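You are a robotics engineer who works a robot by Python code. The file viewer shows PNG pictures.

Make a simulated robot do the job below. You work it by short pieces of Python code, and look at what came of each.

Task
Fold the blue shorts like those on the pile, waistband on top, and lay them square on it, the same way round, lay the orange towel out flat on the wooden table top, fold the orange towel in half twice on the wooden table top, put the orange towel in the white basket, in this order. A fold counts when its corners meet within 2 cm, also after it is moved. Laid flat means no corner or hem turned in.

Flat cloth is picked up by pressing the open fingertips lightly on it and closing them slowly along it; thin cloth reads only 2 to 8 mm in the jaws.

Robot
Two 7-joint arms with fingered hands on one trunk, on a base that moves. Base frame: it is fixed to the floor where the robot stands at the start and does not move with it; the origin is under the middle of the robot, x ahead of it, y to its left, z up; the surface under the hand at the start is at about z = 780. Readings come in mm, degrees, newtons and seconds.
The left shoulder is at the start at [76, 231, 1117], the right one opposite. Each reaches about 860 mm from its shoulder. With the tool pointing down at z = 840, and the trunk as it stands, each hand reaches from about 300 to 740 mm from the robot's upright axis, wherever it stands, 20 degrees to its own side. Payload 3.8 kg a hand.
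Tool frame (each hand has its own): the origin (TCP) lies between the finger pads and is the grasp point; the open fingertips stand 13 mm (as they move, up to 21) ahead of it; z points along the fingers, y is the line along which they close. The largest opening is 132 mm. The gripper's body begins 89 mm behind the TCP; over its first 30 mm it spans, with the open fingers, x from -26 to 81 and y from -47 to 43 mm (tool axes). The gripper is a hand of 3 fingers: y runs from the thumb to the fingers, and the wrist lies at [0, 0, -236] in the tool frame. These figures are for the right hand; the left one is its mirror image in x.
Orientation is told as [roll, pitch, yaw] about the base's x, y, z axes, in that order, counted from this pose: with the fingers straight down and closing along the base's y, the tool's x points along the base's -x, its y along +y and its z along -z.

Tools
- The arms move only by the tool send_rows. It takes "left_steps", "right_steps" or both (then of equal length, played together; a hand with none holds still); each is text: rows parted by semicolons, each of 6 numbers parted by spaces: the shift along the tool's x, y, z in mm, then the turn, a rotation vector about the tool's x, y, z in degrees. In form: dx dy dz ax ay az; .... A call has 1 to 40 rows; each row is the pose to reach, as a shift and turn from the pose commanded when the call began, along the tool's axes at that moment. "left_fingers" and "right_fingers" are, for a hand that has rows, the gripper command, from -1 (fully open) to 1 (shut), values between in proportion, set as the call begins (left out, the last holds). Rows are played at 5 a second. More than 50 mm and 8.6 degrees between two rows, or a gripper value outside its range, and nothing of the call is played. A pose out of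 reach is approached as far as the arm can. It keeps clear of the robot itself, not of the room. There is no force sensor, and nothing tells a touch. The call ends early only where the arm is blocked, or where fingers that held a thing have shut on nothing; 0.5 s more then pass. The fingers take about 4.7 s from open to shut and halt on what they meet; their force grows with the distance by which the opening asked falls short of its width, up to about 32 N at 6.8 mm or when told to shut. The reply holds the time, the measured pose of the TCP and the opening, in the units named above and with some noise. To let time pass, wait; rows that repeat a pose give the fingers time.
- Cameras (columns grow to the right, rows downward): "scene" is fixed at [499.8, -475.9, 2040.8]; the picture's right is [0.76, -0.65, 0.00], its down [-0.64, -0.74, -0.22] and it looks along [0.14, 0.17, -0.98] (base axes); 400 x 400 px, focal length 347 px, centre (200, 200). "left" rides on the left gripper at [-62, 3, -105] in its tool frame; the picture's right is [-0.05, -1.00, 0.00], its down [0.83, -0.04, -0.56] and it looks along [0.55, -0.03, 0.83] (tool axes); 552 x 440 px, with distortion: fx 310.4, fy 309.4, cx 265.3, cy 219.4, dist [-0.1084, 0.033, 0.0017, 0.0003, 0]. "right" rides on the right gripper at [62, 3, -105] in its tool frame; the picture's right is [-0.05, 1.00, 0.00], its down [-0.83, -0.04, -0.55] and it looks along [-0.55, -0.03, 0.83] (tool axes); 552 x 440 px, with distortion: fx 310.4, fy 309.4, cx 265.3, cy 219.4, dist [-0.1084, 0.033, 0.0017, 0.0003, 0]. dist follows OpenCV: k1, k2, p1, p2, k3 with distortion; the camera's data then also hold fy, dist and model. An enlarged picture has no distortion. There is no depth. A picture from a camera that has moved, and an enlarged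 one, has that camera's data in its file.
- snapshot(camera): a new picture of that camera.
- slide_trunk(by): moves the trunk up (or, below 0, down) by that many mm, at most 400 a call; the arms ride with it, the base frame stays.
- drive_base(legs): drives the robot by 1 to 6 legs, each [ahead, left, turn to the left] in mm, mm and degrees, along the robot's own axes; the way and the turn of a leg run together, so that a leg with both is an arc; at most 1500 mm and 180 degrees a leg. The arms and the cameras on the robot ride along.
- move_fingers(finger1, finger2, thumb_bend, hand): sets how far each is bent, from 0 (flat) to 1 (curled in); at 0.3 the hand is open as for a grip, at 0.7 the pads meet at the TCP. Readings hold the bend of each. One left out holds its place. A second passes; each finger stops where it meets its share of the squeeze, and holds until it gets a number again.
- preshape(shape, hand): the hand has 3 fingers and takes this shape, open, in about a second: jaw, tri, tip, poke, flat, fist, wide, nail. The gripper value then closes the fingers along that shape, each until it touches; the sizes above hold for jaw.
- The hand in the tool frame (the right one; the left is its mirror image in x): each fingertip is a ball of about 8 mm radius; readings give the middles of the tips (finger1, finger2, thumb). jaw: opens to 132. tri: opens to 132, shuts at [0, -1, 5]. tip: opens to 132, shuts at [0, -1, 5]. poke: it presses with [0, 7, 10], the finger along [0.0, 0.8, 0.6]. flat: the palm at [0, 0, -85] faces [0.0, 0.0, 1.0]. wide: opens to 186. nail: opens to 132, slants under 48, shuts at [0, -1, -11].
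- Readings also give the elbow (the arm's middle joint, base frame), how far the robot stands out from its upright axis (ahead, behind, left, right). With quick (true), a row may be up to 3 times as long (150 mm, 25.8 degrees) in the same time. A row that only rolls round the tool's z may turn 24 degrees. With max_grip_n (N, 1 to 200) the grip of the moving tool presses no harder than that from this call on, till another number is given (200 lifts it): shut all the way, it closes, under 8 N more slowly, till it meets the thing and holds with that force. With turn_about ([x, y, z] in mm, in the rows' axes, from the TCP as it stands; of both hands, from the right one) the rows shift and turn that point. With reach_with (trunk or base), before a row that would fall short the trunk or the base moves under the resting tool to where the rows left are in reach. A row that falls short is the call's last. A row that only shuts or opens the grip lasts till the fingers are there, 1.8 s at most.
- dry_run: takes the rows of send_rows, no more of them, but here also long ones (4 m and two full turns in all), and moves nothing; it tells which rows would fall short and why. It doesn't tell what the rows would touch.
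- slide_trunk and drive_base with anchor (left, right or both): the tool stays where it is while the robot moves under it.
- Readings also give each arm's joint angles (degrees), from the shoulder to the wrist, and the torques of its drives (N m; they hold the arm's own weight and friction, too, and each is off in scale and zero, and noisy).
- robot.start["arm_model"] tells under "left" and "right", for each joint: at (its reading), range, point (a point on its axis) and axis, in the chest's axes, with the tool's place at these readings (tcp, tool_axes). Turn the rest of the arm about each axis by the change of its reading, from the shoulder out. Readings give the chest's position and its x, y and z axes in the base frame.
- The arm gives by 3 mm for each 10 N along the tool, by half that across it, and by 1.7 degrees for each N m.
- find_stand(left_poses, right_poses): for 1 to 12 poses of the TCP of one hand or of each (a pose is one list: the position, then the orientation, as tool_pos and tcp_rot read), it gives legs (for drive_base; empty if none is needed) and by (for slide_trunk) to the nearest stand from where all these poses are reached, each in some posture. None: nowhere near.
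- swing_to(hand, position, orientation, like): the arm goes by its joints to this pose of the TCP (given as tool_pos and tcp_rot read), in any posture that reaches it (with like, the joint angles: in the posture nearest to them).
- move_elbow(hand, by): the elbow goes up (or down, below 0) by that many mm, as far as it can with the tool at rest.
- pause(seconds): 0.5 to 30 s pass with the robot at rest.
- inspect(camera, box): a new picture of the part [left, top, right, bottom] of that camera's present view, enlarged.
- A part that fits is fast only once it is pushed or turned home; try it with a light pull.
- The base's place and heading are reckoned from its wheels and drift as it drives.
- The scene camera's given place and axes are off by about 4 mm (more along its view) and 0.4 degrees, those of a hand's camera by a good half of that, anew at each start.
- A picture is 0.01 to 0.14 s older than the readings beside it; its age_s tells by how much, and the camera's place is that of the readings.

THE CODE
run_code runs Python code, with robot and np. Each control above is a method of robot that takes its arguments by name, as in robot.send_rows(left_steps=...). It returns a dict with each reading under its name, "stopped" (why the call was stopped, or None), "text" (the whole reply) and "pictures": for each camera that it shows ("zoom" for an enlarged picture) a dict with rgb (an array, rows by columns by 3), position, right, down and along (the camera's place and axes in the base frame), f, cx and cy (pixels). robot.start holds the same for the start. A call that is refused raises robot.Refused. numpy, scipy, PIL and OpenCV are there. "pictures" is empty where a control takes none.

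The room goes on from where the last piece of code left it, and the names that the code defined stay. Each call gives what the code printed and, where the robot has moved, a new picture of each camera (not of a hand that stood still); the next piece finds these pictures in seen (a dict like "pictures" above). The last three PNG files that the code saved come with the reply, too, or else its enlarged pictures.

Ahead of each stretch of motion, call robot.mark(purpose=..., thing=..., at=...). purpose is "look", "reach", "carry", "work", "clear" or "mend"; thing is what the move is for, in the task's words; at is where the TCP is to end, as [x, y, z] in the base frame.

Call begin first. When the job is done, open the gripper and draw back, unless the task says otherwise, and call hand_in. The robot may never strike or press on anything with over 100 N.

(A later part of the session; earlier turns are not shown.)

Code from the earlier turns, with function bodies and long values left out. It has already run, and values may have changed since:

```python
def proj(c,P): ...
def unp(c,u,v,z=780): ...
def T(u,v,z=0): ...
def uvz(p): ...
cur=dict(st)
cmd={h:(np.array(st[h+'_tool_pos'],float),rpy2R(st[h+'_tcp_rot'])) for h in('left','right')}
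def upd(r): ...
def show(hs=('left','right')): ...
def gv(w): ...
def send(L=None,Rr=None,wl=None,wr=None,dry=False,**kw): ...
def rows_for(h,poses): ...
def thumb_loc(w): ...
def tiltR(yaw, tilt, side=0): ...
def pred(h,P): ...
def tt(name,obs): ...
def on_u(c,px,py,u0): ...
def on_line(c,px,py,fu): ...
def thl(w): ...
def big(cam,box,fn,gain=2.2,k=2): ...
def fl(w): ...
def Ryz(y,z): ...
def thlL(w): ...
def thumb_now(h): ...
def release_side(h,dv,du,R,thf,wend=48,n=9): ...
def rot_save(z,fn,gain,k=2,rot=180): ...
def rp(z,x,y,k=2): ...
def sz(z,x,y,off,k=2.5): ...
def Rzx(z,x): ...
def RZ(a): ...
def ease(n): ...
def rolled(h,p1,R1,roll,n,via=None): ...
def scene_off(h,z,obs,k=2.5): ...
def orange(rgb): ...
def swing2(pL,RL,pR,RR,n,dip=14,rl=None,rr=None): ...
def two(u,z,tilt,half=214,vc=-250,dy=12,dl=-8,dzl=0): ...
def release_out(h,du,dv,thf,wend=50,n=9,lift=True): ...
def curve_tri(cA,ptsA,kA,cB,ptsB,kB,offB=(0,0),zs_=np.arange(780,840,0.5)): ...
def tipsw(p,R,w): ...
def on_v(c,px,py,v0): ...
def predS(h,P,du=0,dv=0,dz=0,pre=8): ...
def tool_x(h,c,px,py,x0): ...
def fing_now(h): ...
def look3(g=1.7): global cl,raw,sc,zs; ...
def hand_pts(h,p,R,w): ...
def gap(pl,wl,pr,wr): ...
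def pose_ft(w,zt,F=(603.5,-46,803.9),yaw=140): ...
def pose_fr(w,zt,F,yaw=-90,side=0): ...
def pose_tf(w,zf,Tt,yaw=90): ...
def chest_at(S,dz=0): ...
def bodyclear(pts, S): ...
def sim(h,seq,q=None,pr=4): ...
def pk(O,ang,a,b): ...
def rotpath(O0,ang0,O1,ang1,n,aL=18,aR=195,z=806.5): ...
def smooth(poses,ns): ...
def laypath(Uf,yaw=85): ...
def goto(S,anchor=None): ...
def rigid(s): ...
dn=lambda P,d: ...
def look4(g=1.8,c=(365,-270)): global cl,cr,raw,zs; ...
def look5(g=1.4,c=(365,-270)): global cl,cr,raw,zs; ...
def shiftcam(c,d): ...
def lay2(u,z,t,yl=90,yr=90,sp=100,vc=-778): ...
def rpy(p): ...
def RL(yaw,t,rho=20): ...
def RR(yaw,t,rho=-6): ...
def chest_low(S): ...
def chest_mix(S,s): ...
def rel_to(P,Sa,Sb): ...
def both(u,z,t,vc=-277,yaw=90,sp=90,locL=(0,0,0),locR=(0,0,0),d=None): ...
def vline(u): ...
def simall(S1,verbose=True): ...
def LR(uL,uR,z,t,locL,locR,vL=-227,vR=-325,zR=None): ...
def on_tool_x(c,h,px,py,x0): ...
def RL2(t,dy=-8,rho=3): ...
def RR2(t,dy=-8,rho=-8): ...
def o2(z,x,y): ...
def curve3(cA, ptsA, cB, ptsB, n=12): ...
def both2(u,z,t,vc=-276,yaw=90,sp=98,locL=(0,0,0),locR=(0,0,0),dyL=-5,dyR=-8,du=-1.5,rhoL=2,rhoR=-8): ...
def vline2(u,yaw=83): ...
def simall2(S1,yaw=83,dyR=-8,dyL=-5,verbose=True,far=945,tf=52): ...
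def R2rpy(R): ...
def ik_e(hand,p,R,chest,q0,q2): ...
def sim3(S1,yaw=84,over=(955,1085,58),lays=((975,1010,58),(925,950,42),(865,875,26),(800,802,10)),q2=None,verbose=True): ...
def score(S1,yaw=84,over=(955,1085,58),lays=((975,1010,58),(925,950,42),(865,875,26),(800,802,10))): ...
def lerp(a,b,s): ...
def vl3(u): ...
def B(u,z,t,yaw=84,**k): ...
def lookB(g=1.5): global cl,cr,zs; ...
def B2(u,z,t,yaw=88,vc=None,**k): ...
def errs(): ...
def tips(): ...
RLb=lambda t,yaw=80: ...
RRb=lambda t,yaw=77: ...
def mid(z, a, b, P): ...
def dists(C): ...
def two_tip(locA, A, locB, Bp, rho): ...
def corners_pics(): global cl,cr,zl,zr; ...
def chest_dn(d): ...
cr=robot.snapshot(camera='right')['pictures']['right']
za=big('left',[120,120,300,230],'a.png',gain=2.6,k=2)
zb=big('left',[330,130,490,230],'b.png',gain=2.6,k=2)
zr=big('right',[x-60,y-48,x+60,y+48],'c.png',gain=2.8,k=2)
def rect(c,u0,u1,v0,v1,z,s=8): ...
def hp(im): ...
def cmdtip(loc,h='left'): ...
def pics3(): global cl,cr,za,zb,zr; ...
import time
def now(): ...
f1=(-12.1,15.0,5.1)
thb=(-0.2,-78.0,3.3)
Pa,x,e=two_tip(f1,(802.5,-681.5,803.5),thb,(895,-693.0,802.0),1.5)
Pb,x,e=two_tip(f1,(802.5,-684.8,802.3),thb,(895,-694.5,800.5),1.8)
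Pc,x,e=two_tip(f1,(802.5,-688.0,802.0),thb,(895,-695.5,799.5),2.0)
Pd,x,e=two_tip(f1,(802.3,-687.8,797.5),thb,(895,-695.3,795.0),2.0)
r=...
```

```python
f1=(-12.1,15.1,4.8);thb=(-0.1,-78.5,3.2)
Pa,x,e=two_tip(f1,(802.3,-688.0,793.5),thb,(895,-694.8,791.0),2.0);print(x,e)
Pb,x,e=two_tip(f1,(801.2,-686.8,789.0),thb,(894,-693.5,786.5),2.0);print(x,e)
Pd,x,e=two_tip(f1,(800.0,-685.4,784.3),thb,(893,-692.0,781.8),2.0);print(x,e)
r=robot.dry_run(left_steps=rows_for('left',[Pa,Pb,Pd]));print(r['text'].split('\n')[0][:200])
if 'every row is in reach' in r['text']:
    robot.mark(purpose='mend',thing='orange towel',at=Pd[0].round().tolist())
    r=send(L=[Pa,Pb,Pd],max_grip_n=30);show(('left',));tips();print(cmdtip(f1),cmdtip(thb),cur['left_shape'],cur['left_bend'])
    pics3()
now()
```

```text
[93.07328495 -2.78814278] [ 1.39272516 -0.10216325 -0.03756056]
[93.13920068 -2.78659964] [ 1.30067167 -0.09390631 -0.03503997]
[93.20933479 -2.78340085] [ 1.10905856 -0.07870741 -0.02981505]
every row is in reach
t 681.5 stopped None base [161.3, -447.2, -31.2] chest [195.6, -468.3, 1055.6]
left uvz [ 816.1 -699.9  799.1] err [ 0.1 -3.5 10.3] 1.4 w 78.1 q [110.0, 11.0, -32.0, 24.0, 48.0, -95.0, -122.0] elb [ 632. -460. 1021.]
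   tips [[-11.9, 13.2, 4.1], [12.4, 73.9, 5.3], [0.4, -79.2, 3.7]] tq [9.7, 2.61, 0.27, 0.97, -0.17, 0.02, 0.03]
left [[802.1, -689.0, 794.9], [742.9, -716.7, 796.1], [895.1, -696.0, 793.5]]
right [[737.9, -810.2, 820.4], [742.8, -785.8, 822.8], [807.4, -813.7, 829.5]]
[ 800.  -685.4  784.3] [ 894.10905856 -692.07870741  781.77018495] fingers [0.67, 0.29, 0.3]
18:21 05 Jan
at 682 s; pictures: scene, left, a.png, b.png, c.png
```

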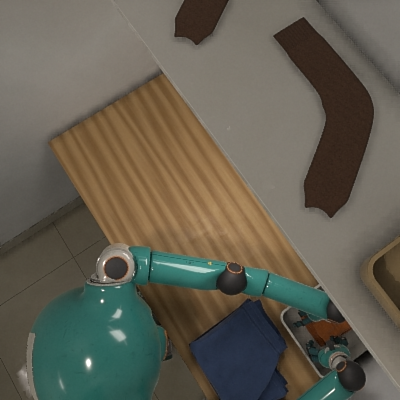

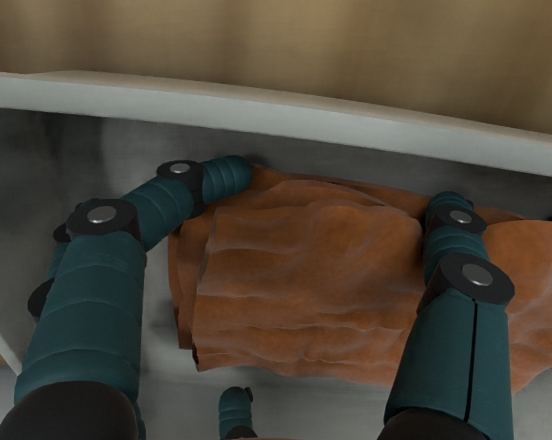

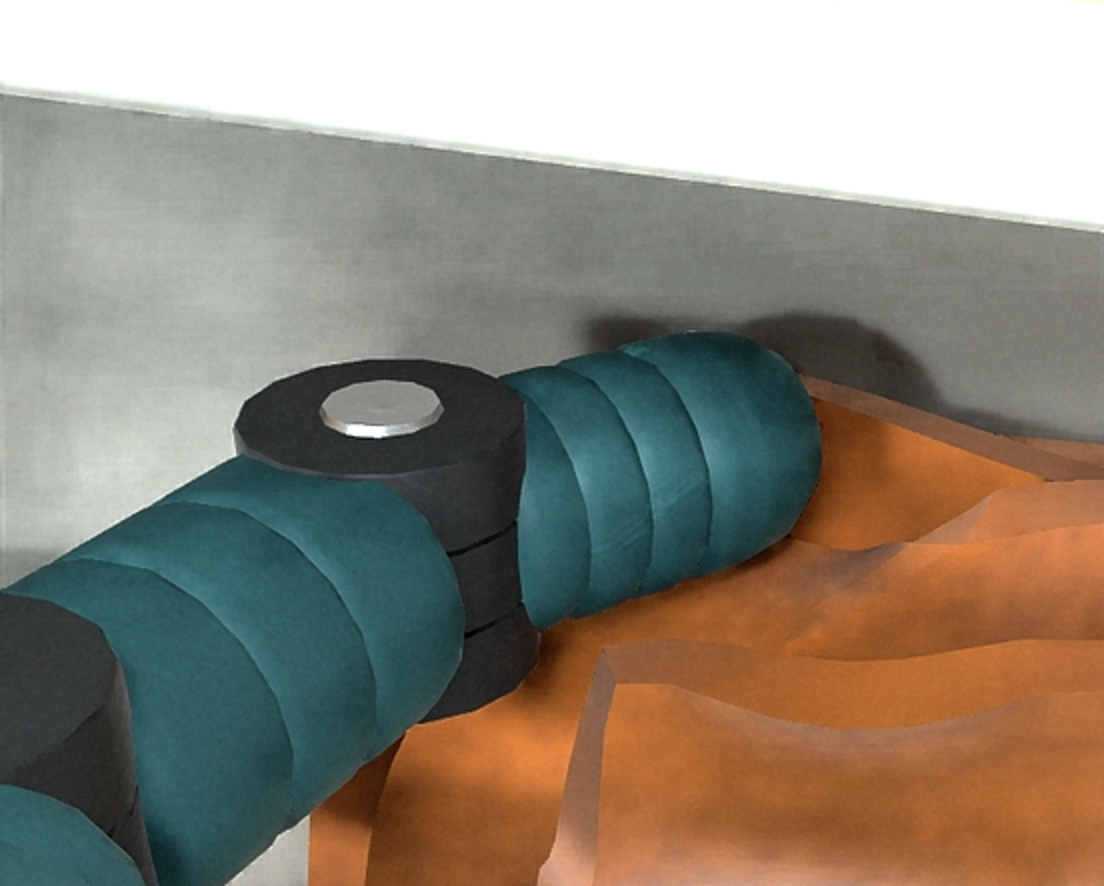

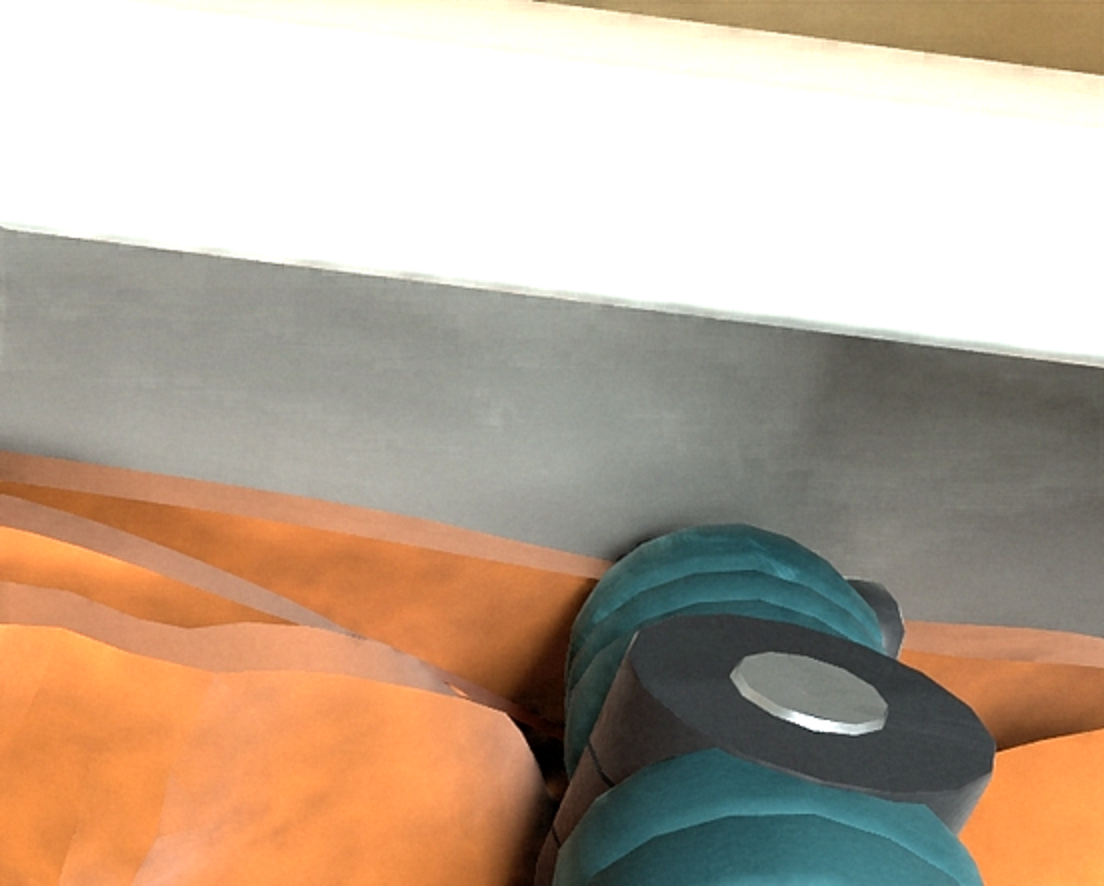

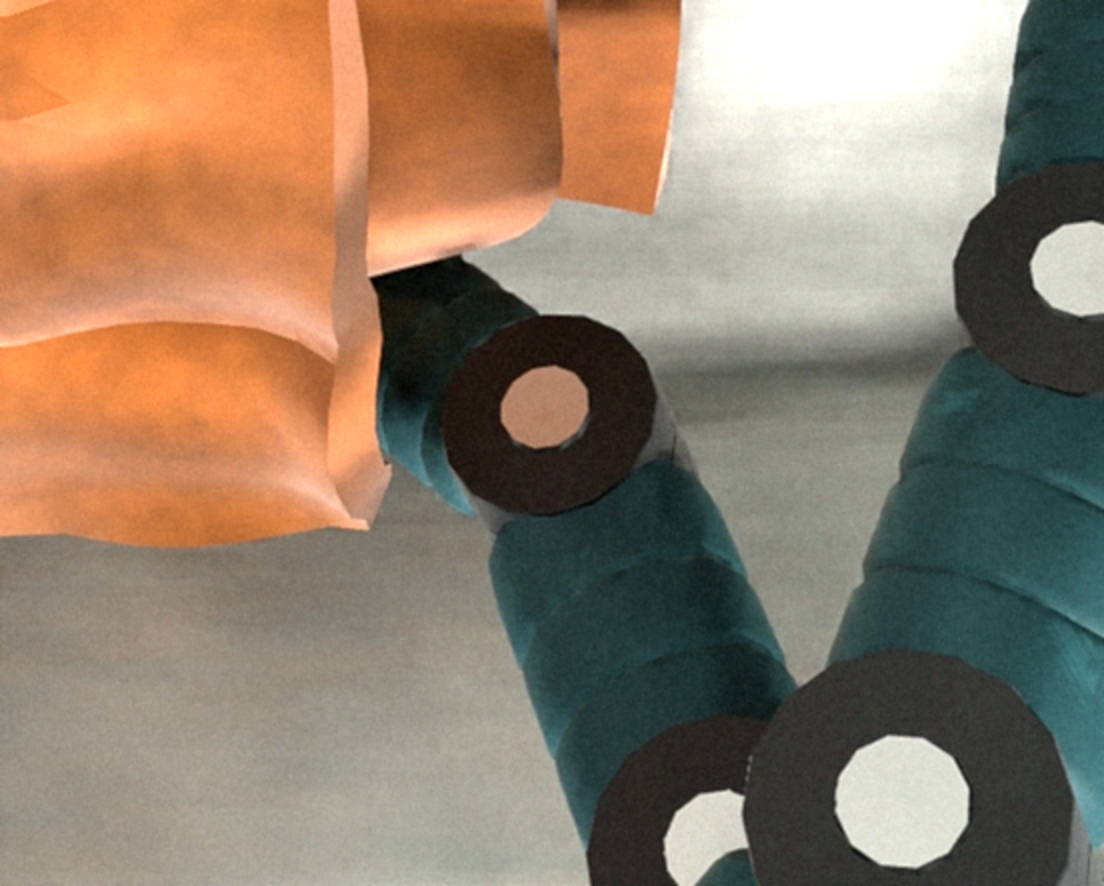

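```python
print(now())
import inspect as _i
tips()
```

```text
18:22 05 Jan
None
left [[802.1, -689.0, 794.9], [742.9, -716.7, 796.1], [895.1, -696.0, 793.5]]
right [[737.9, -810.2, 820.4], [742.8, -785.8, 822.8], [807.4, -813.7, 829.5]]
at 682 s; pictures: none, as the robot has not moved
```

```python
robot.mark(purpose='work',thing='orange towel',at=cmd['left'][0].tolist())
upd(robot.move_fingers(finger1=0.58,hand='left'))
upd(robot.pause(seconds=1.0))
tips();print(errs());print({k:v for k,v in cur.items() if 'bend' in k})
pics3()
```

```text
left [[794.3, -689.0, 794.4], [744.8, -716.3, 794.8], [896.2, -694.7, 794.1]]
right [[738.3, -810.3, 820.4], [743.2, -785.9, 822.7], [807.8, -813.7, 829.3]]
{'left': [2.0, -3.2, 9.7], 'right': [-1.1, 1.5, 3.0]}
{'left_bend': [0.61, 0.29, 0.31], 'right_bend': [0.54, 0.54, 0.54]}
at 684 s; pictures: scene, left, a.png, b.png, c.png
```

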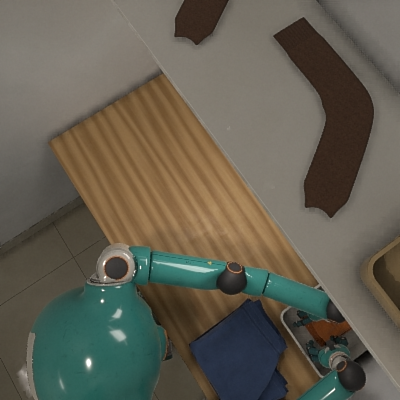

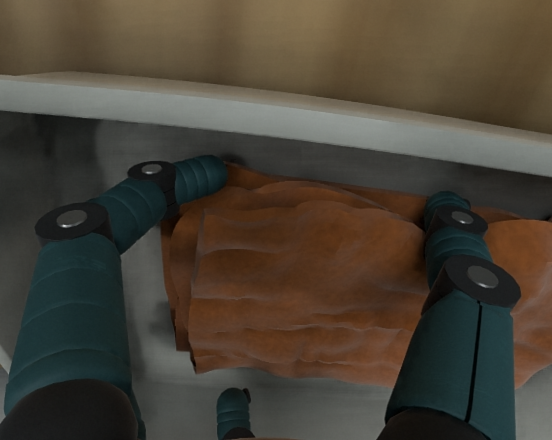

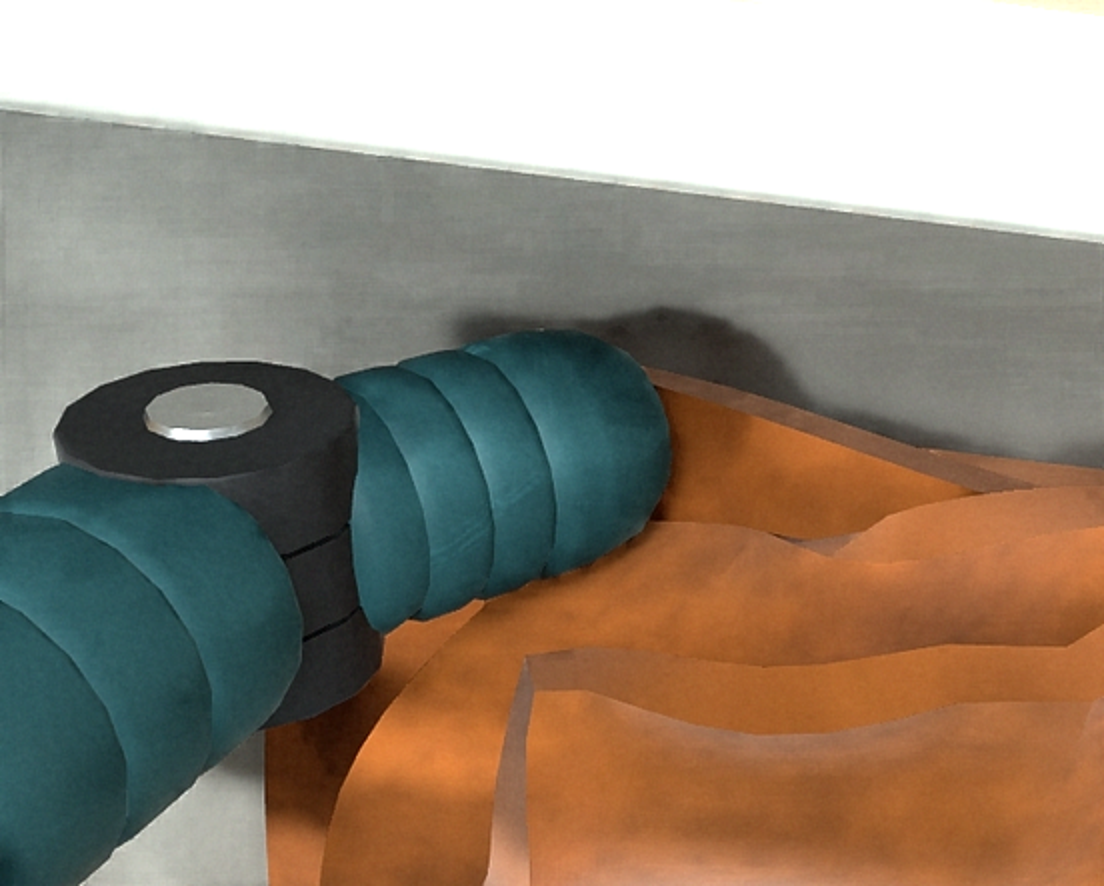

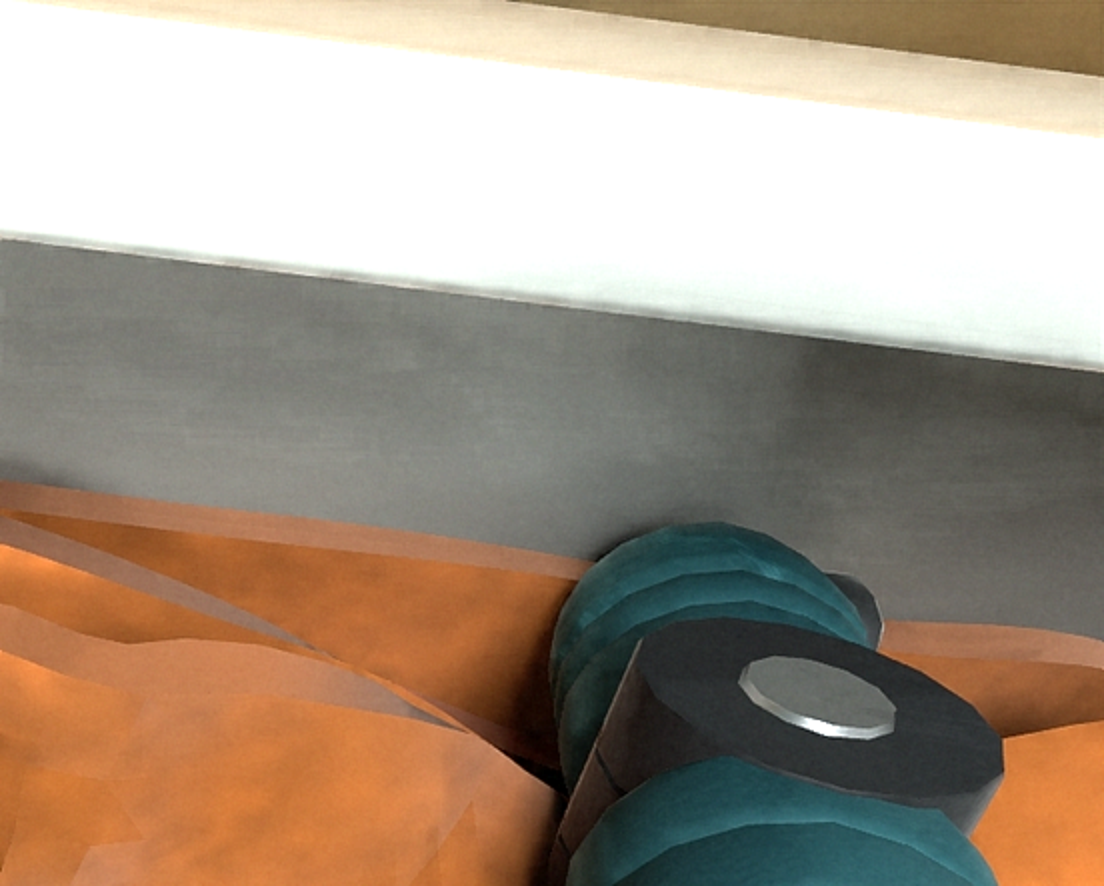

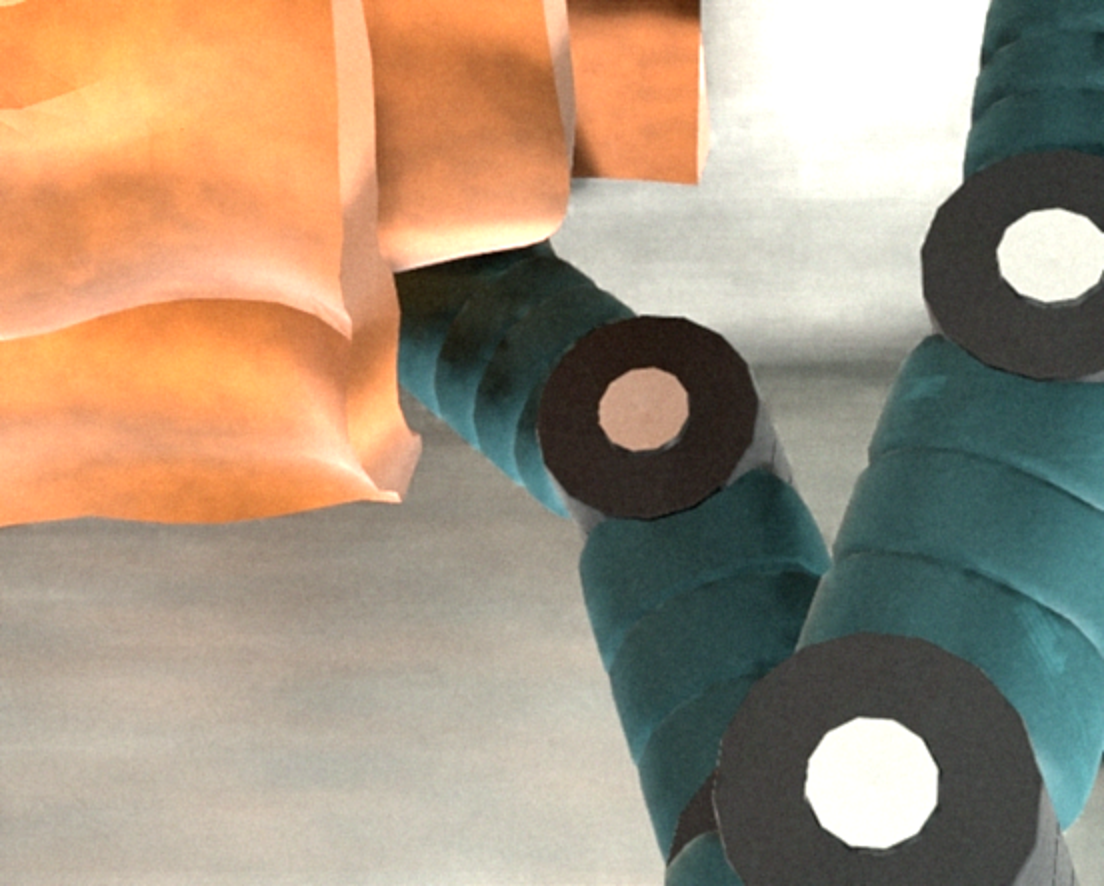

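```python
print('L1',uvz(unp(zr,700/2,183/2,784)))
upd(robot.move_fingers(finger1=0.50,hand='left'))
upd(robot.pause(seconds=1.0))
tips();print(errs());print({k:v for k,v in cur.items() if 'bend' in k})
pics3()
```

```text
L1 [ 771.58880331 -693.18360818  784.        ]
left [[781.8, -690.4, 793.8], [744.6, -716.0, 795.2], [896.1, -694.8, 794.0]]
right [[738.3, -810.3, 820.5], [743.2, -785.9, 822.8], [807.8, -813.7, 829.4]]
{'left': [1.9, -3.1, 9.8], 'right': [-1.1, 1.5, 3.1]}
{'left_bend': [0.54, 0.29, 0.31], 'right_bend': [0.54, 0.54, 0.54]}
at 688 s; pictures: scene, left, a.png, b.png, c.png
```

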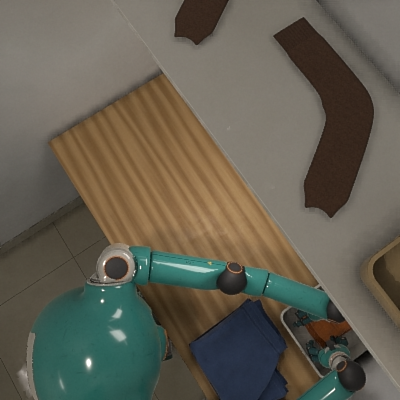

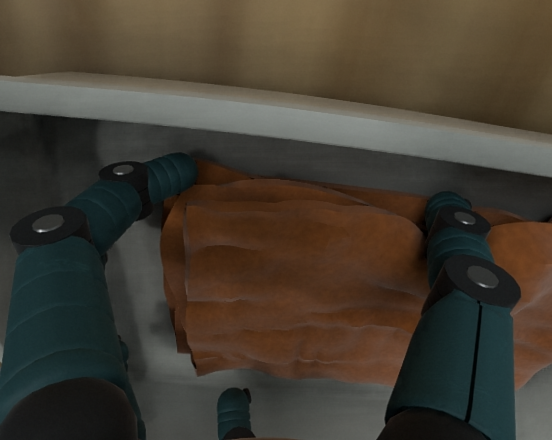

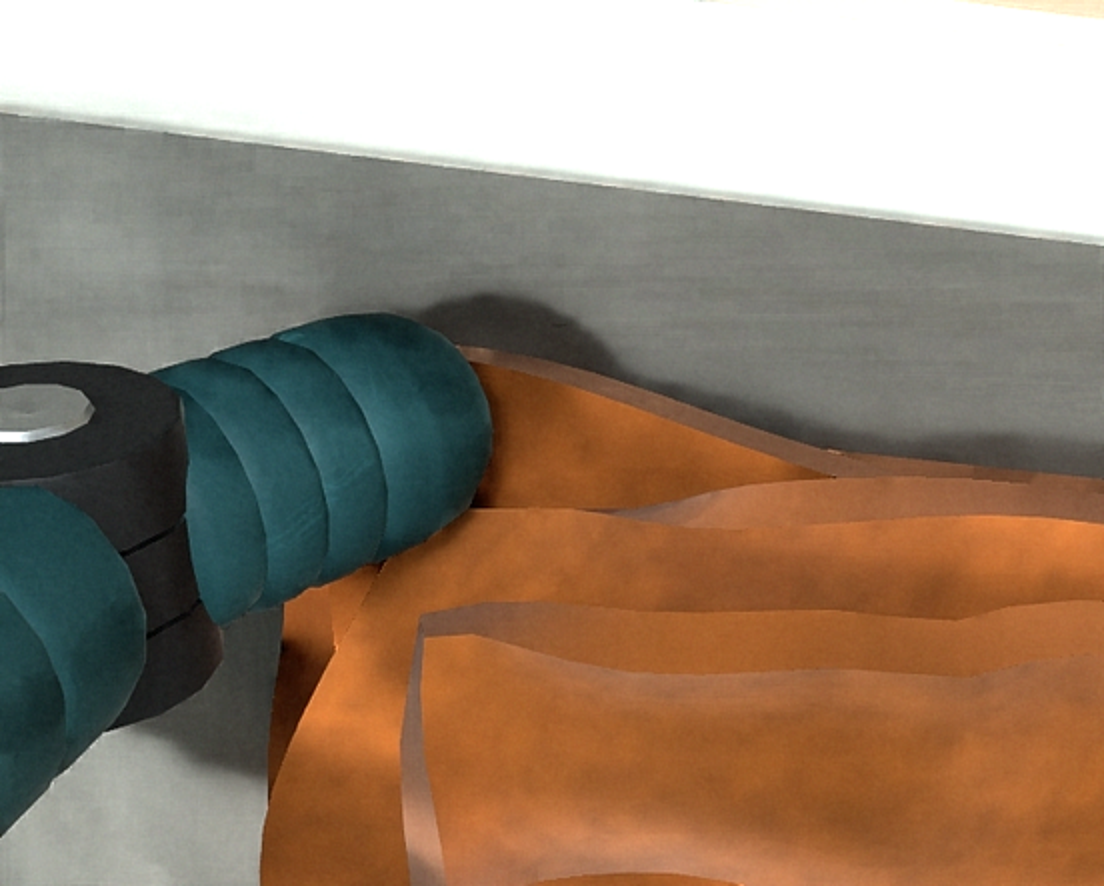

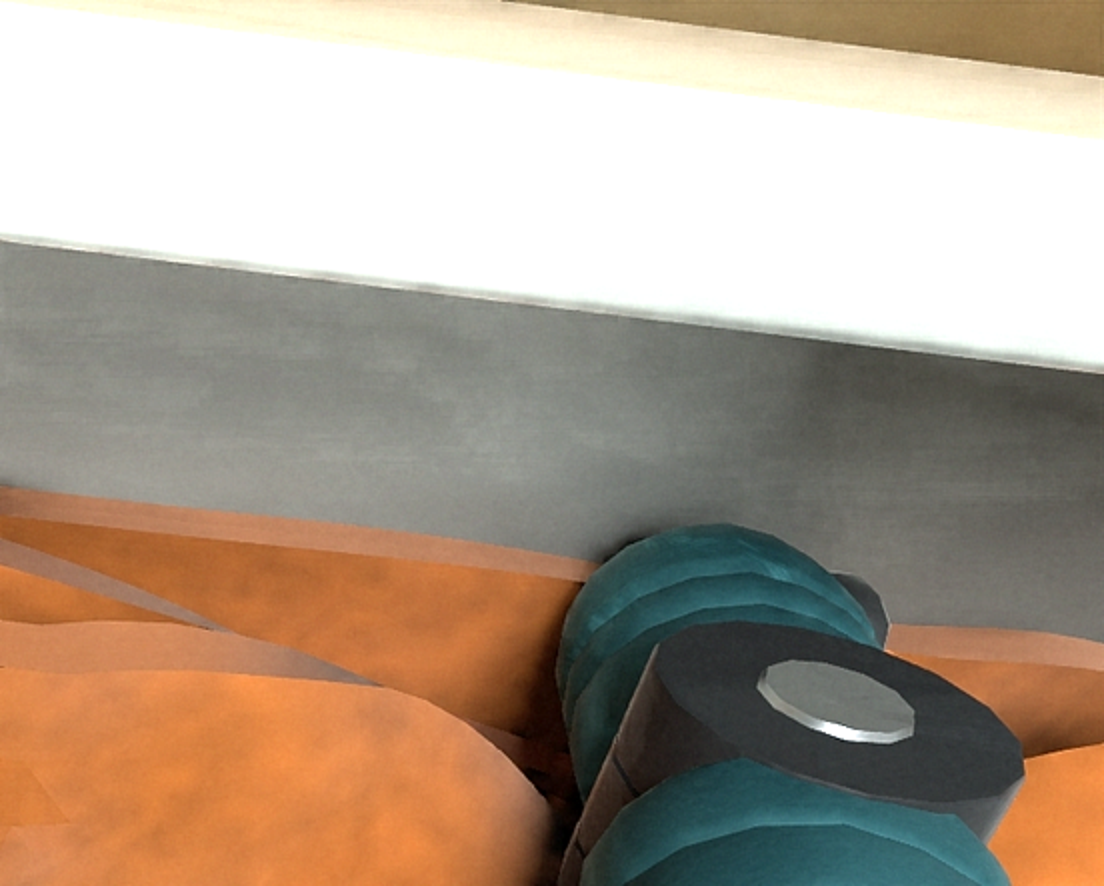

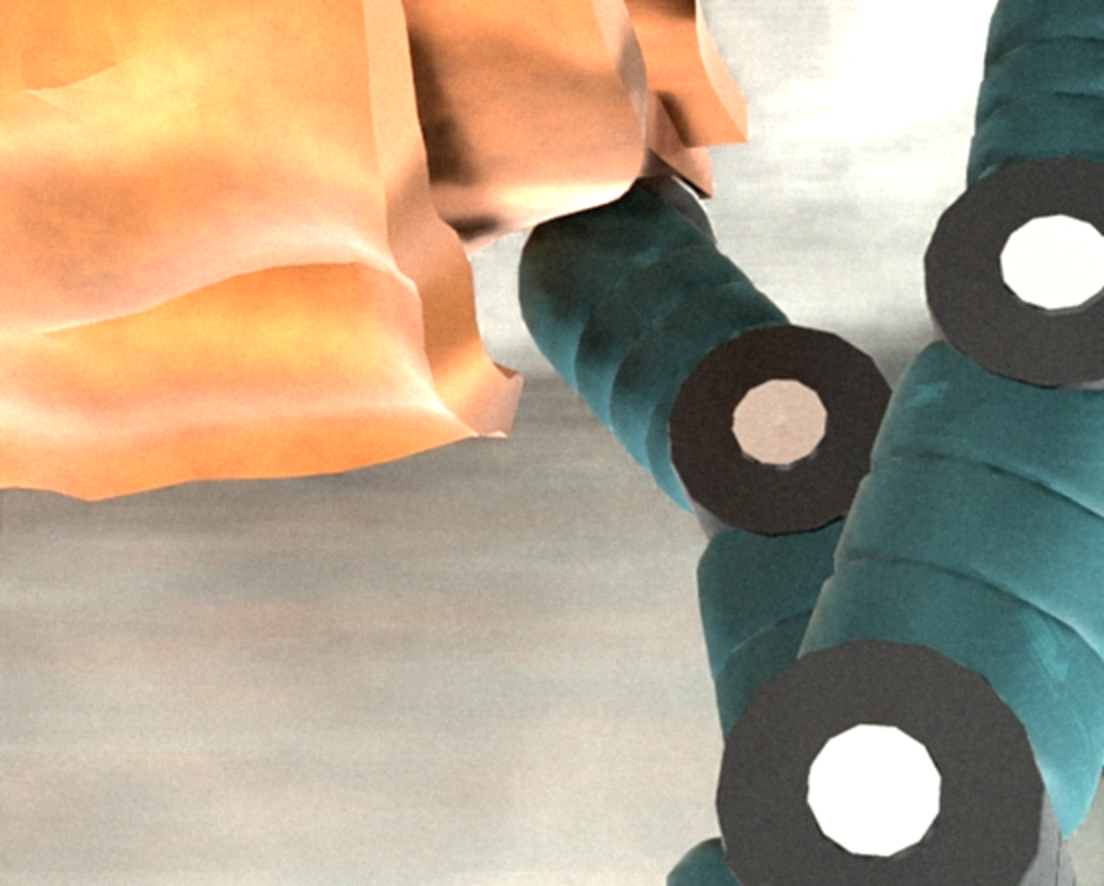

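```python
print('L1',uvz(unp(zr,748/2,143/2,784)),'L2',uvz(unp(zr,710/2,195/2,786)))
tt('L4',[o2(za,420,625),o2(zr,510,410)])
print(cur['left_fingertips'])
f1=tuple(cur['left_fingertips'][0]);thb=tuple(cur['left_fingertips'][2])
print(cmdtip(f1),cmdtip(thb))
tips()
```

```text
L1 [ 766.92360965 -697.79311146  784.        ] L2 [ 770.65935379 -694.13326951  786.        ]
L4 [ 787.  -697.7  806.7] [1.1 1.1]
[[-11.2, 35.4, 5.1], [12.4, 73.9, 5.3], [-0.7, -78.5, 3.1]]
[ 779.79367645 -687.44436217  785.01768515] [ 894.07912336 -691.47631411  781.84909114]
left [[781.8, -690.4, 793.8], [744.6, -716.0, 795.2], [896.1, -694.8, 794.0]]
right [[738.3, -810.3, 820.5], [743.2, -785.9, 822.8], [807.8, -813.7, 829.4]]
at 688 s; pictures: none, as the robot has not moved
```

```python
p0,Rc=cmd['left']
S=[two_tip(f1,a,thb,b,2.0)[0] for a,b in [((780.6,-688.7,789),(895,-693,787)),((781.6,-690,794),(896,-694.4,793)),((781.6,-689.5,798),(896,-694.4,798)),((781.6,-688.5,803),(896,-694,803)),((781.6,-687.5,807),(896,-693.5,807))]]
robot.mark(purpose='clear',thing='orange towel',at=S[-1][0].tolist())
send(L=S,dry=True)
send(L=S)
tips();print(errs())
pics3()
```

```text
every row is in reach
left fingertips at the last pose, as now bent (base frame): [[699.0, -770.0, 807.0], [658.0, -792.0, 809.0], [811.0, -790.0, 808.0]]
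left [[775.3, -687.6, 806.6], [743.8, -713.2, 808.7], [892.1, -693.6, 806.5]]
right [[739.3, -810.8, 819.9], [744.3, -786.4, 822.2], [808.8, -814.2, 828.8]]
{'left': [-0.4, -0.1, 0.5], 'right': [-0.1, 1.0, 2.5]}
at 690 s; pictures: scene, left, a.png, b.png, c.png
```

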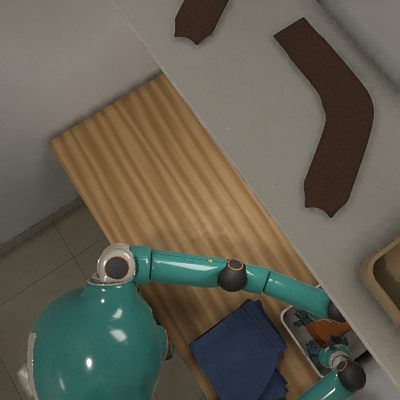

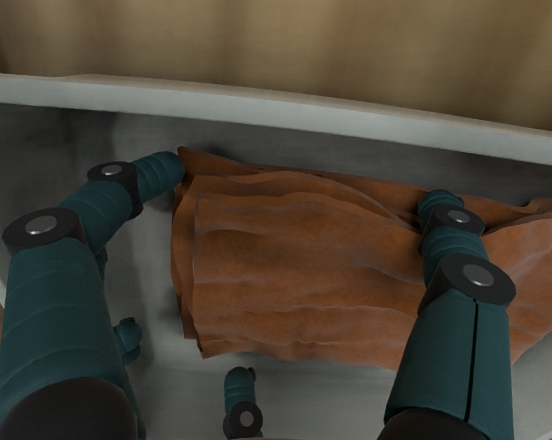

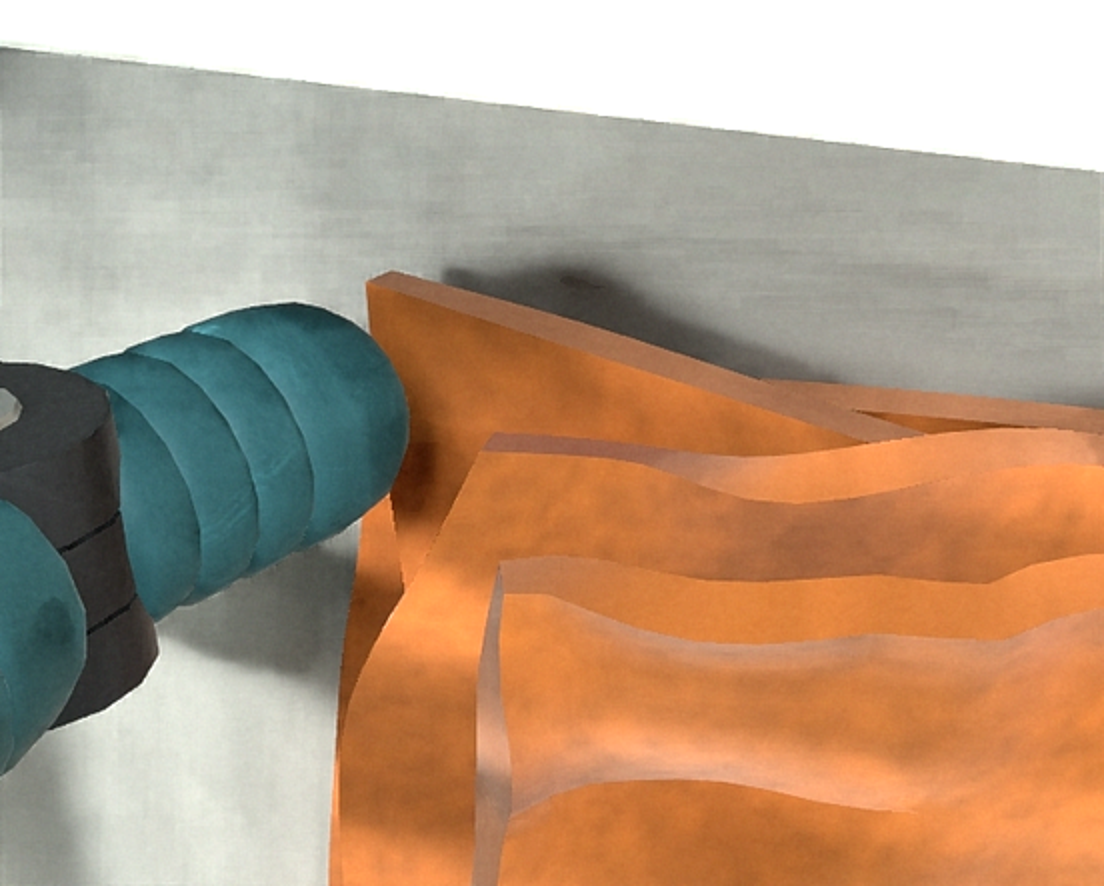

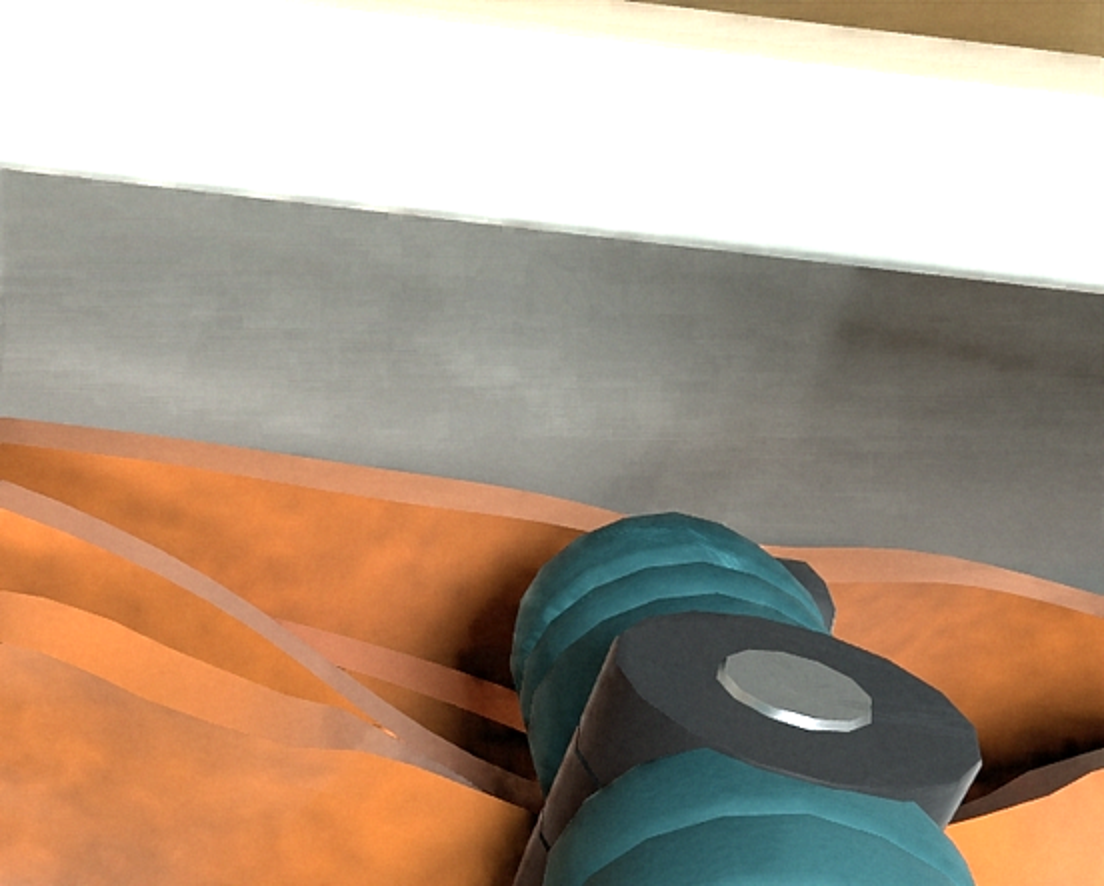

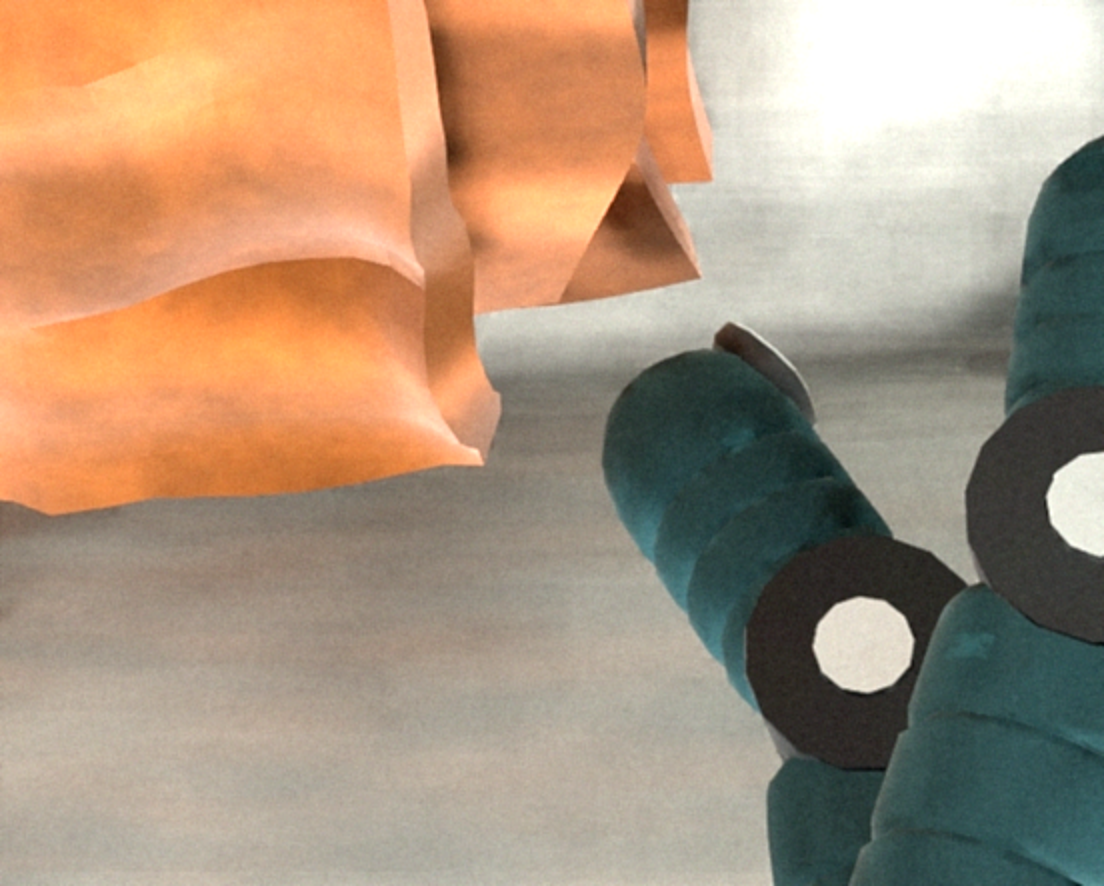

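```python
C2=tt('L2',[o2(za,378,280),o2(zr,698,272)])
C3=tt('L3',[o2(za,487,442),o2(zr,560,301)])
C4=tt('L4',[o2(za,498,570),o2(zr,492,430)])
C1=uvz(unp(zr,711/2,181/2,784));print('L1',C1)
dists([C1,C2,C3,C4])
za2=big('left',[160,135,230,205],'a.png',gain=2.6,k=2)
x,y=proj(cr,T(782,-692,795));zr2=big('right',[x-30,y-28,x+30,y+28],'c.png',gain=2.6,k=2)
zr3=big('right',[100,40,552,440],'b.png',gain=2.0,k=2)
```

```text
L2 [ 775.2 -687.4  787.9] [2.2 2.2]
L3 [ 784.7 -695.6  795.6] [1.9 1.9]
L4 [ 788.6 -698.3  808.7] [1.2 1.2]
L1 [ 770.8810233  -693.23552837  784.        ]
L1-L2 plan 7.3 3d 8.2
L1-L3 plan 14.0 3d 18.2
L1-L4 plan 18.4 3d 30.8
L2-L3 plan 12.5 3d 14.7
L2-L4 plan 17.2 3d 27.0
L3-L4 plan 4.7 3d 13.9
at 690 s; pictures: a.png, c.png, b.png
```

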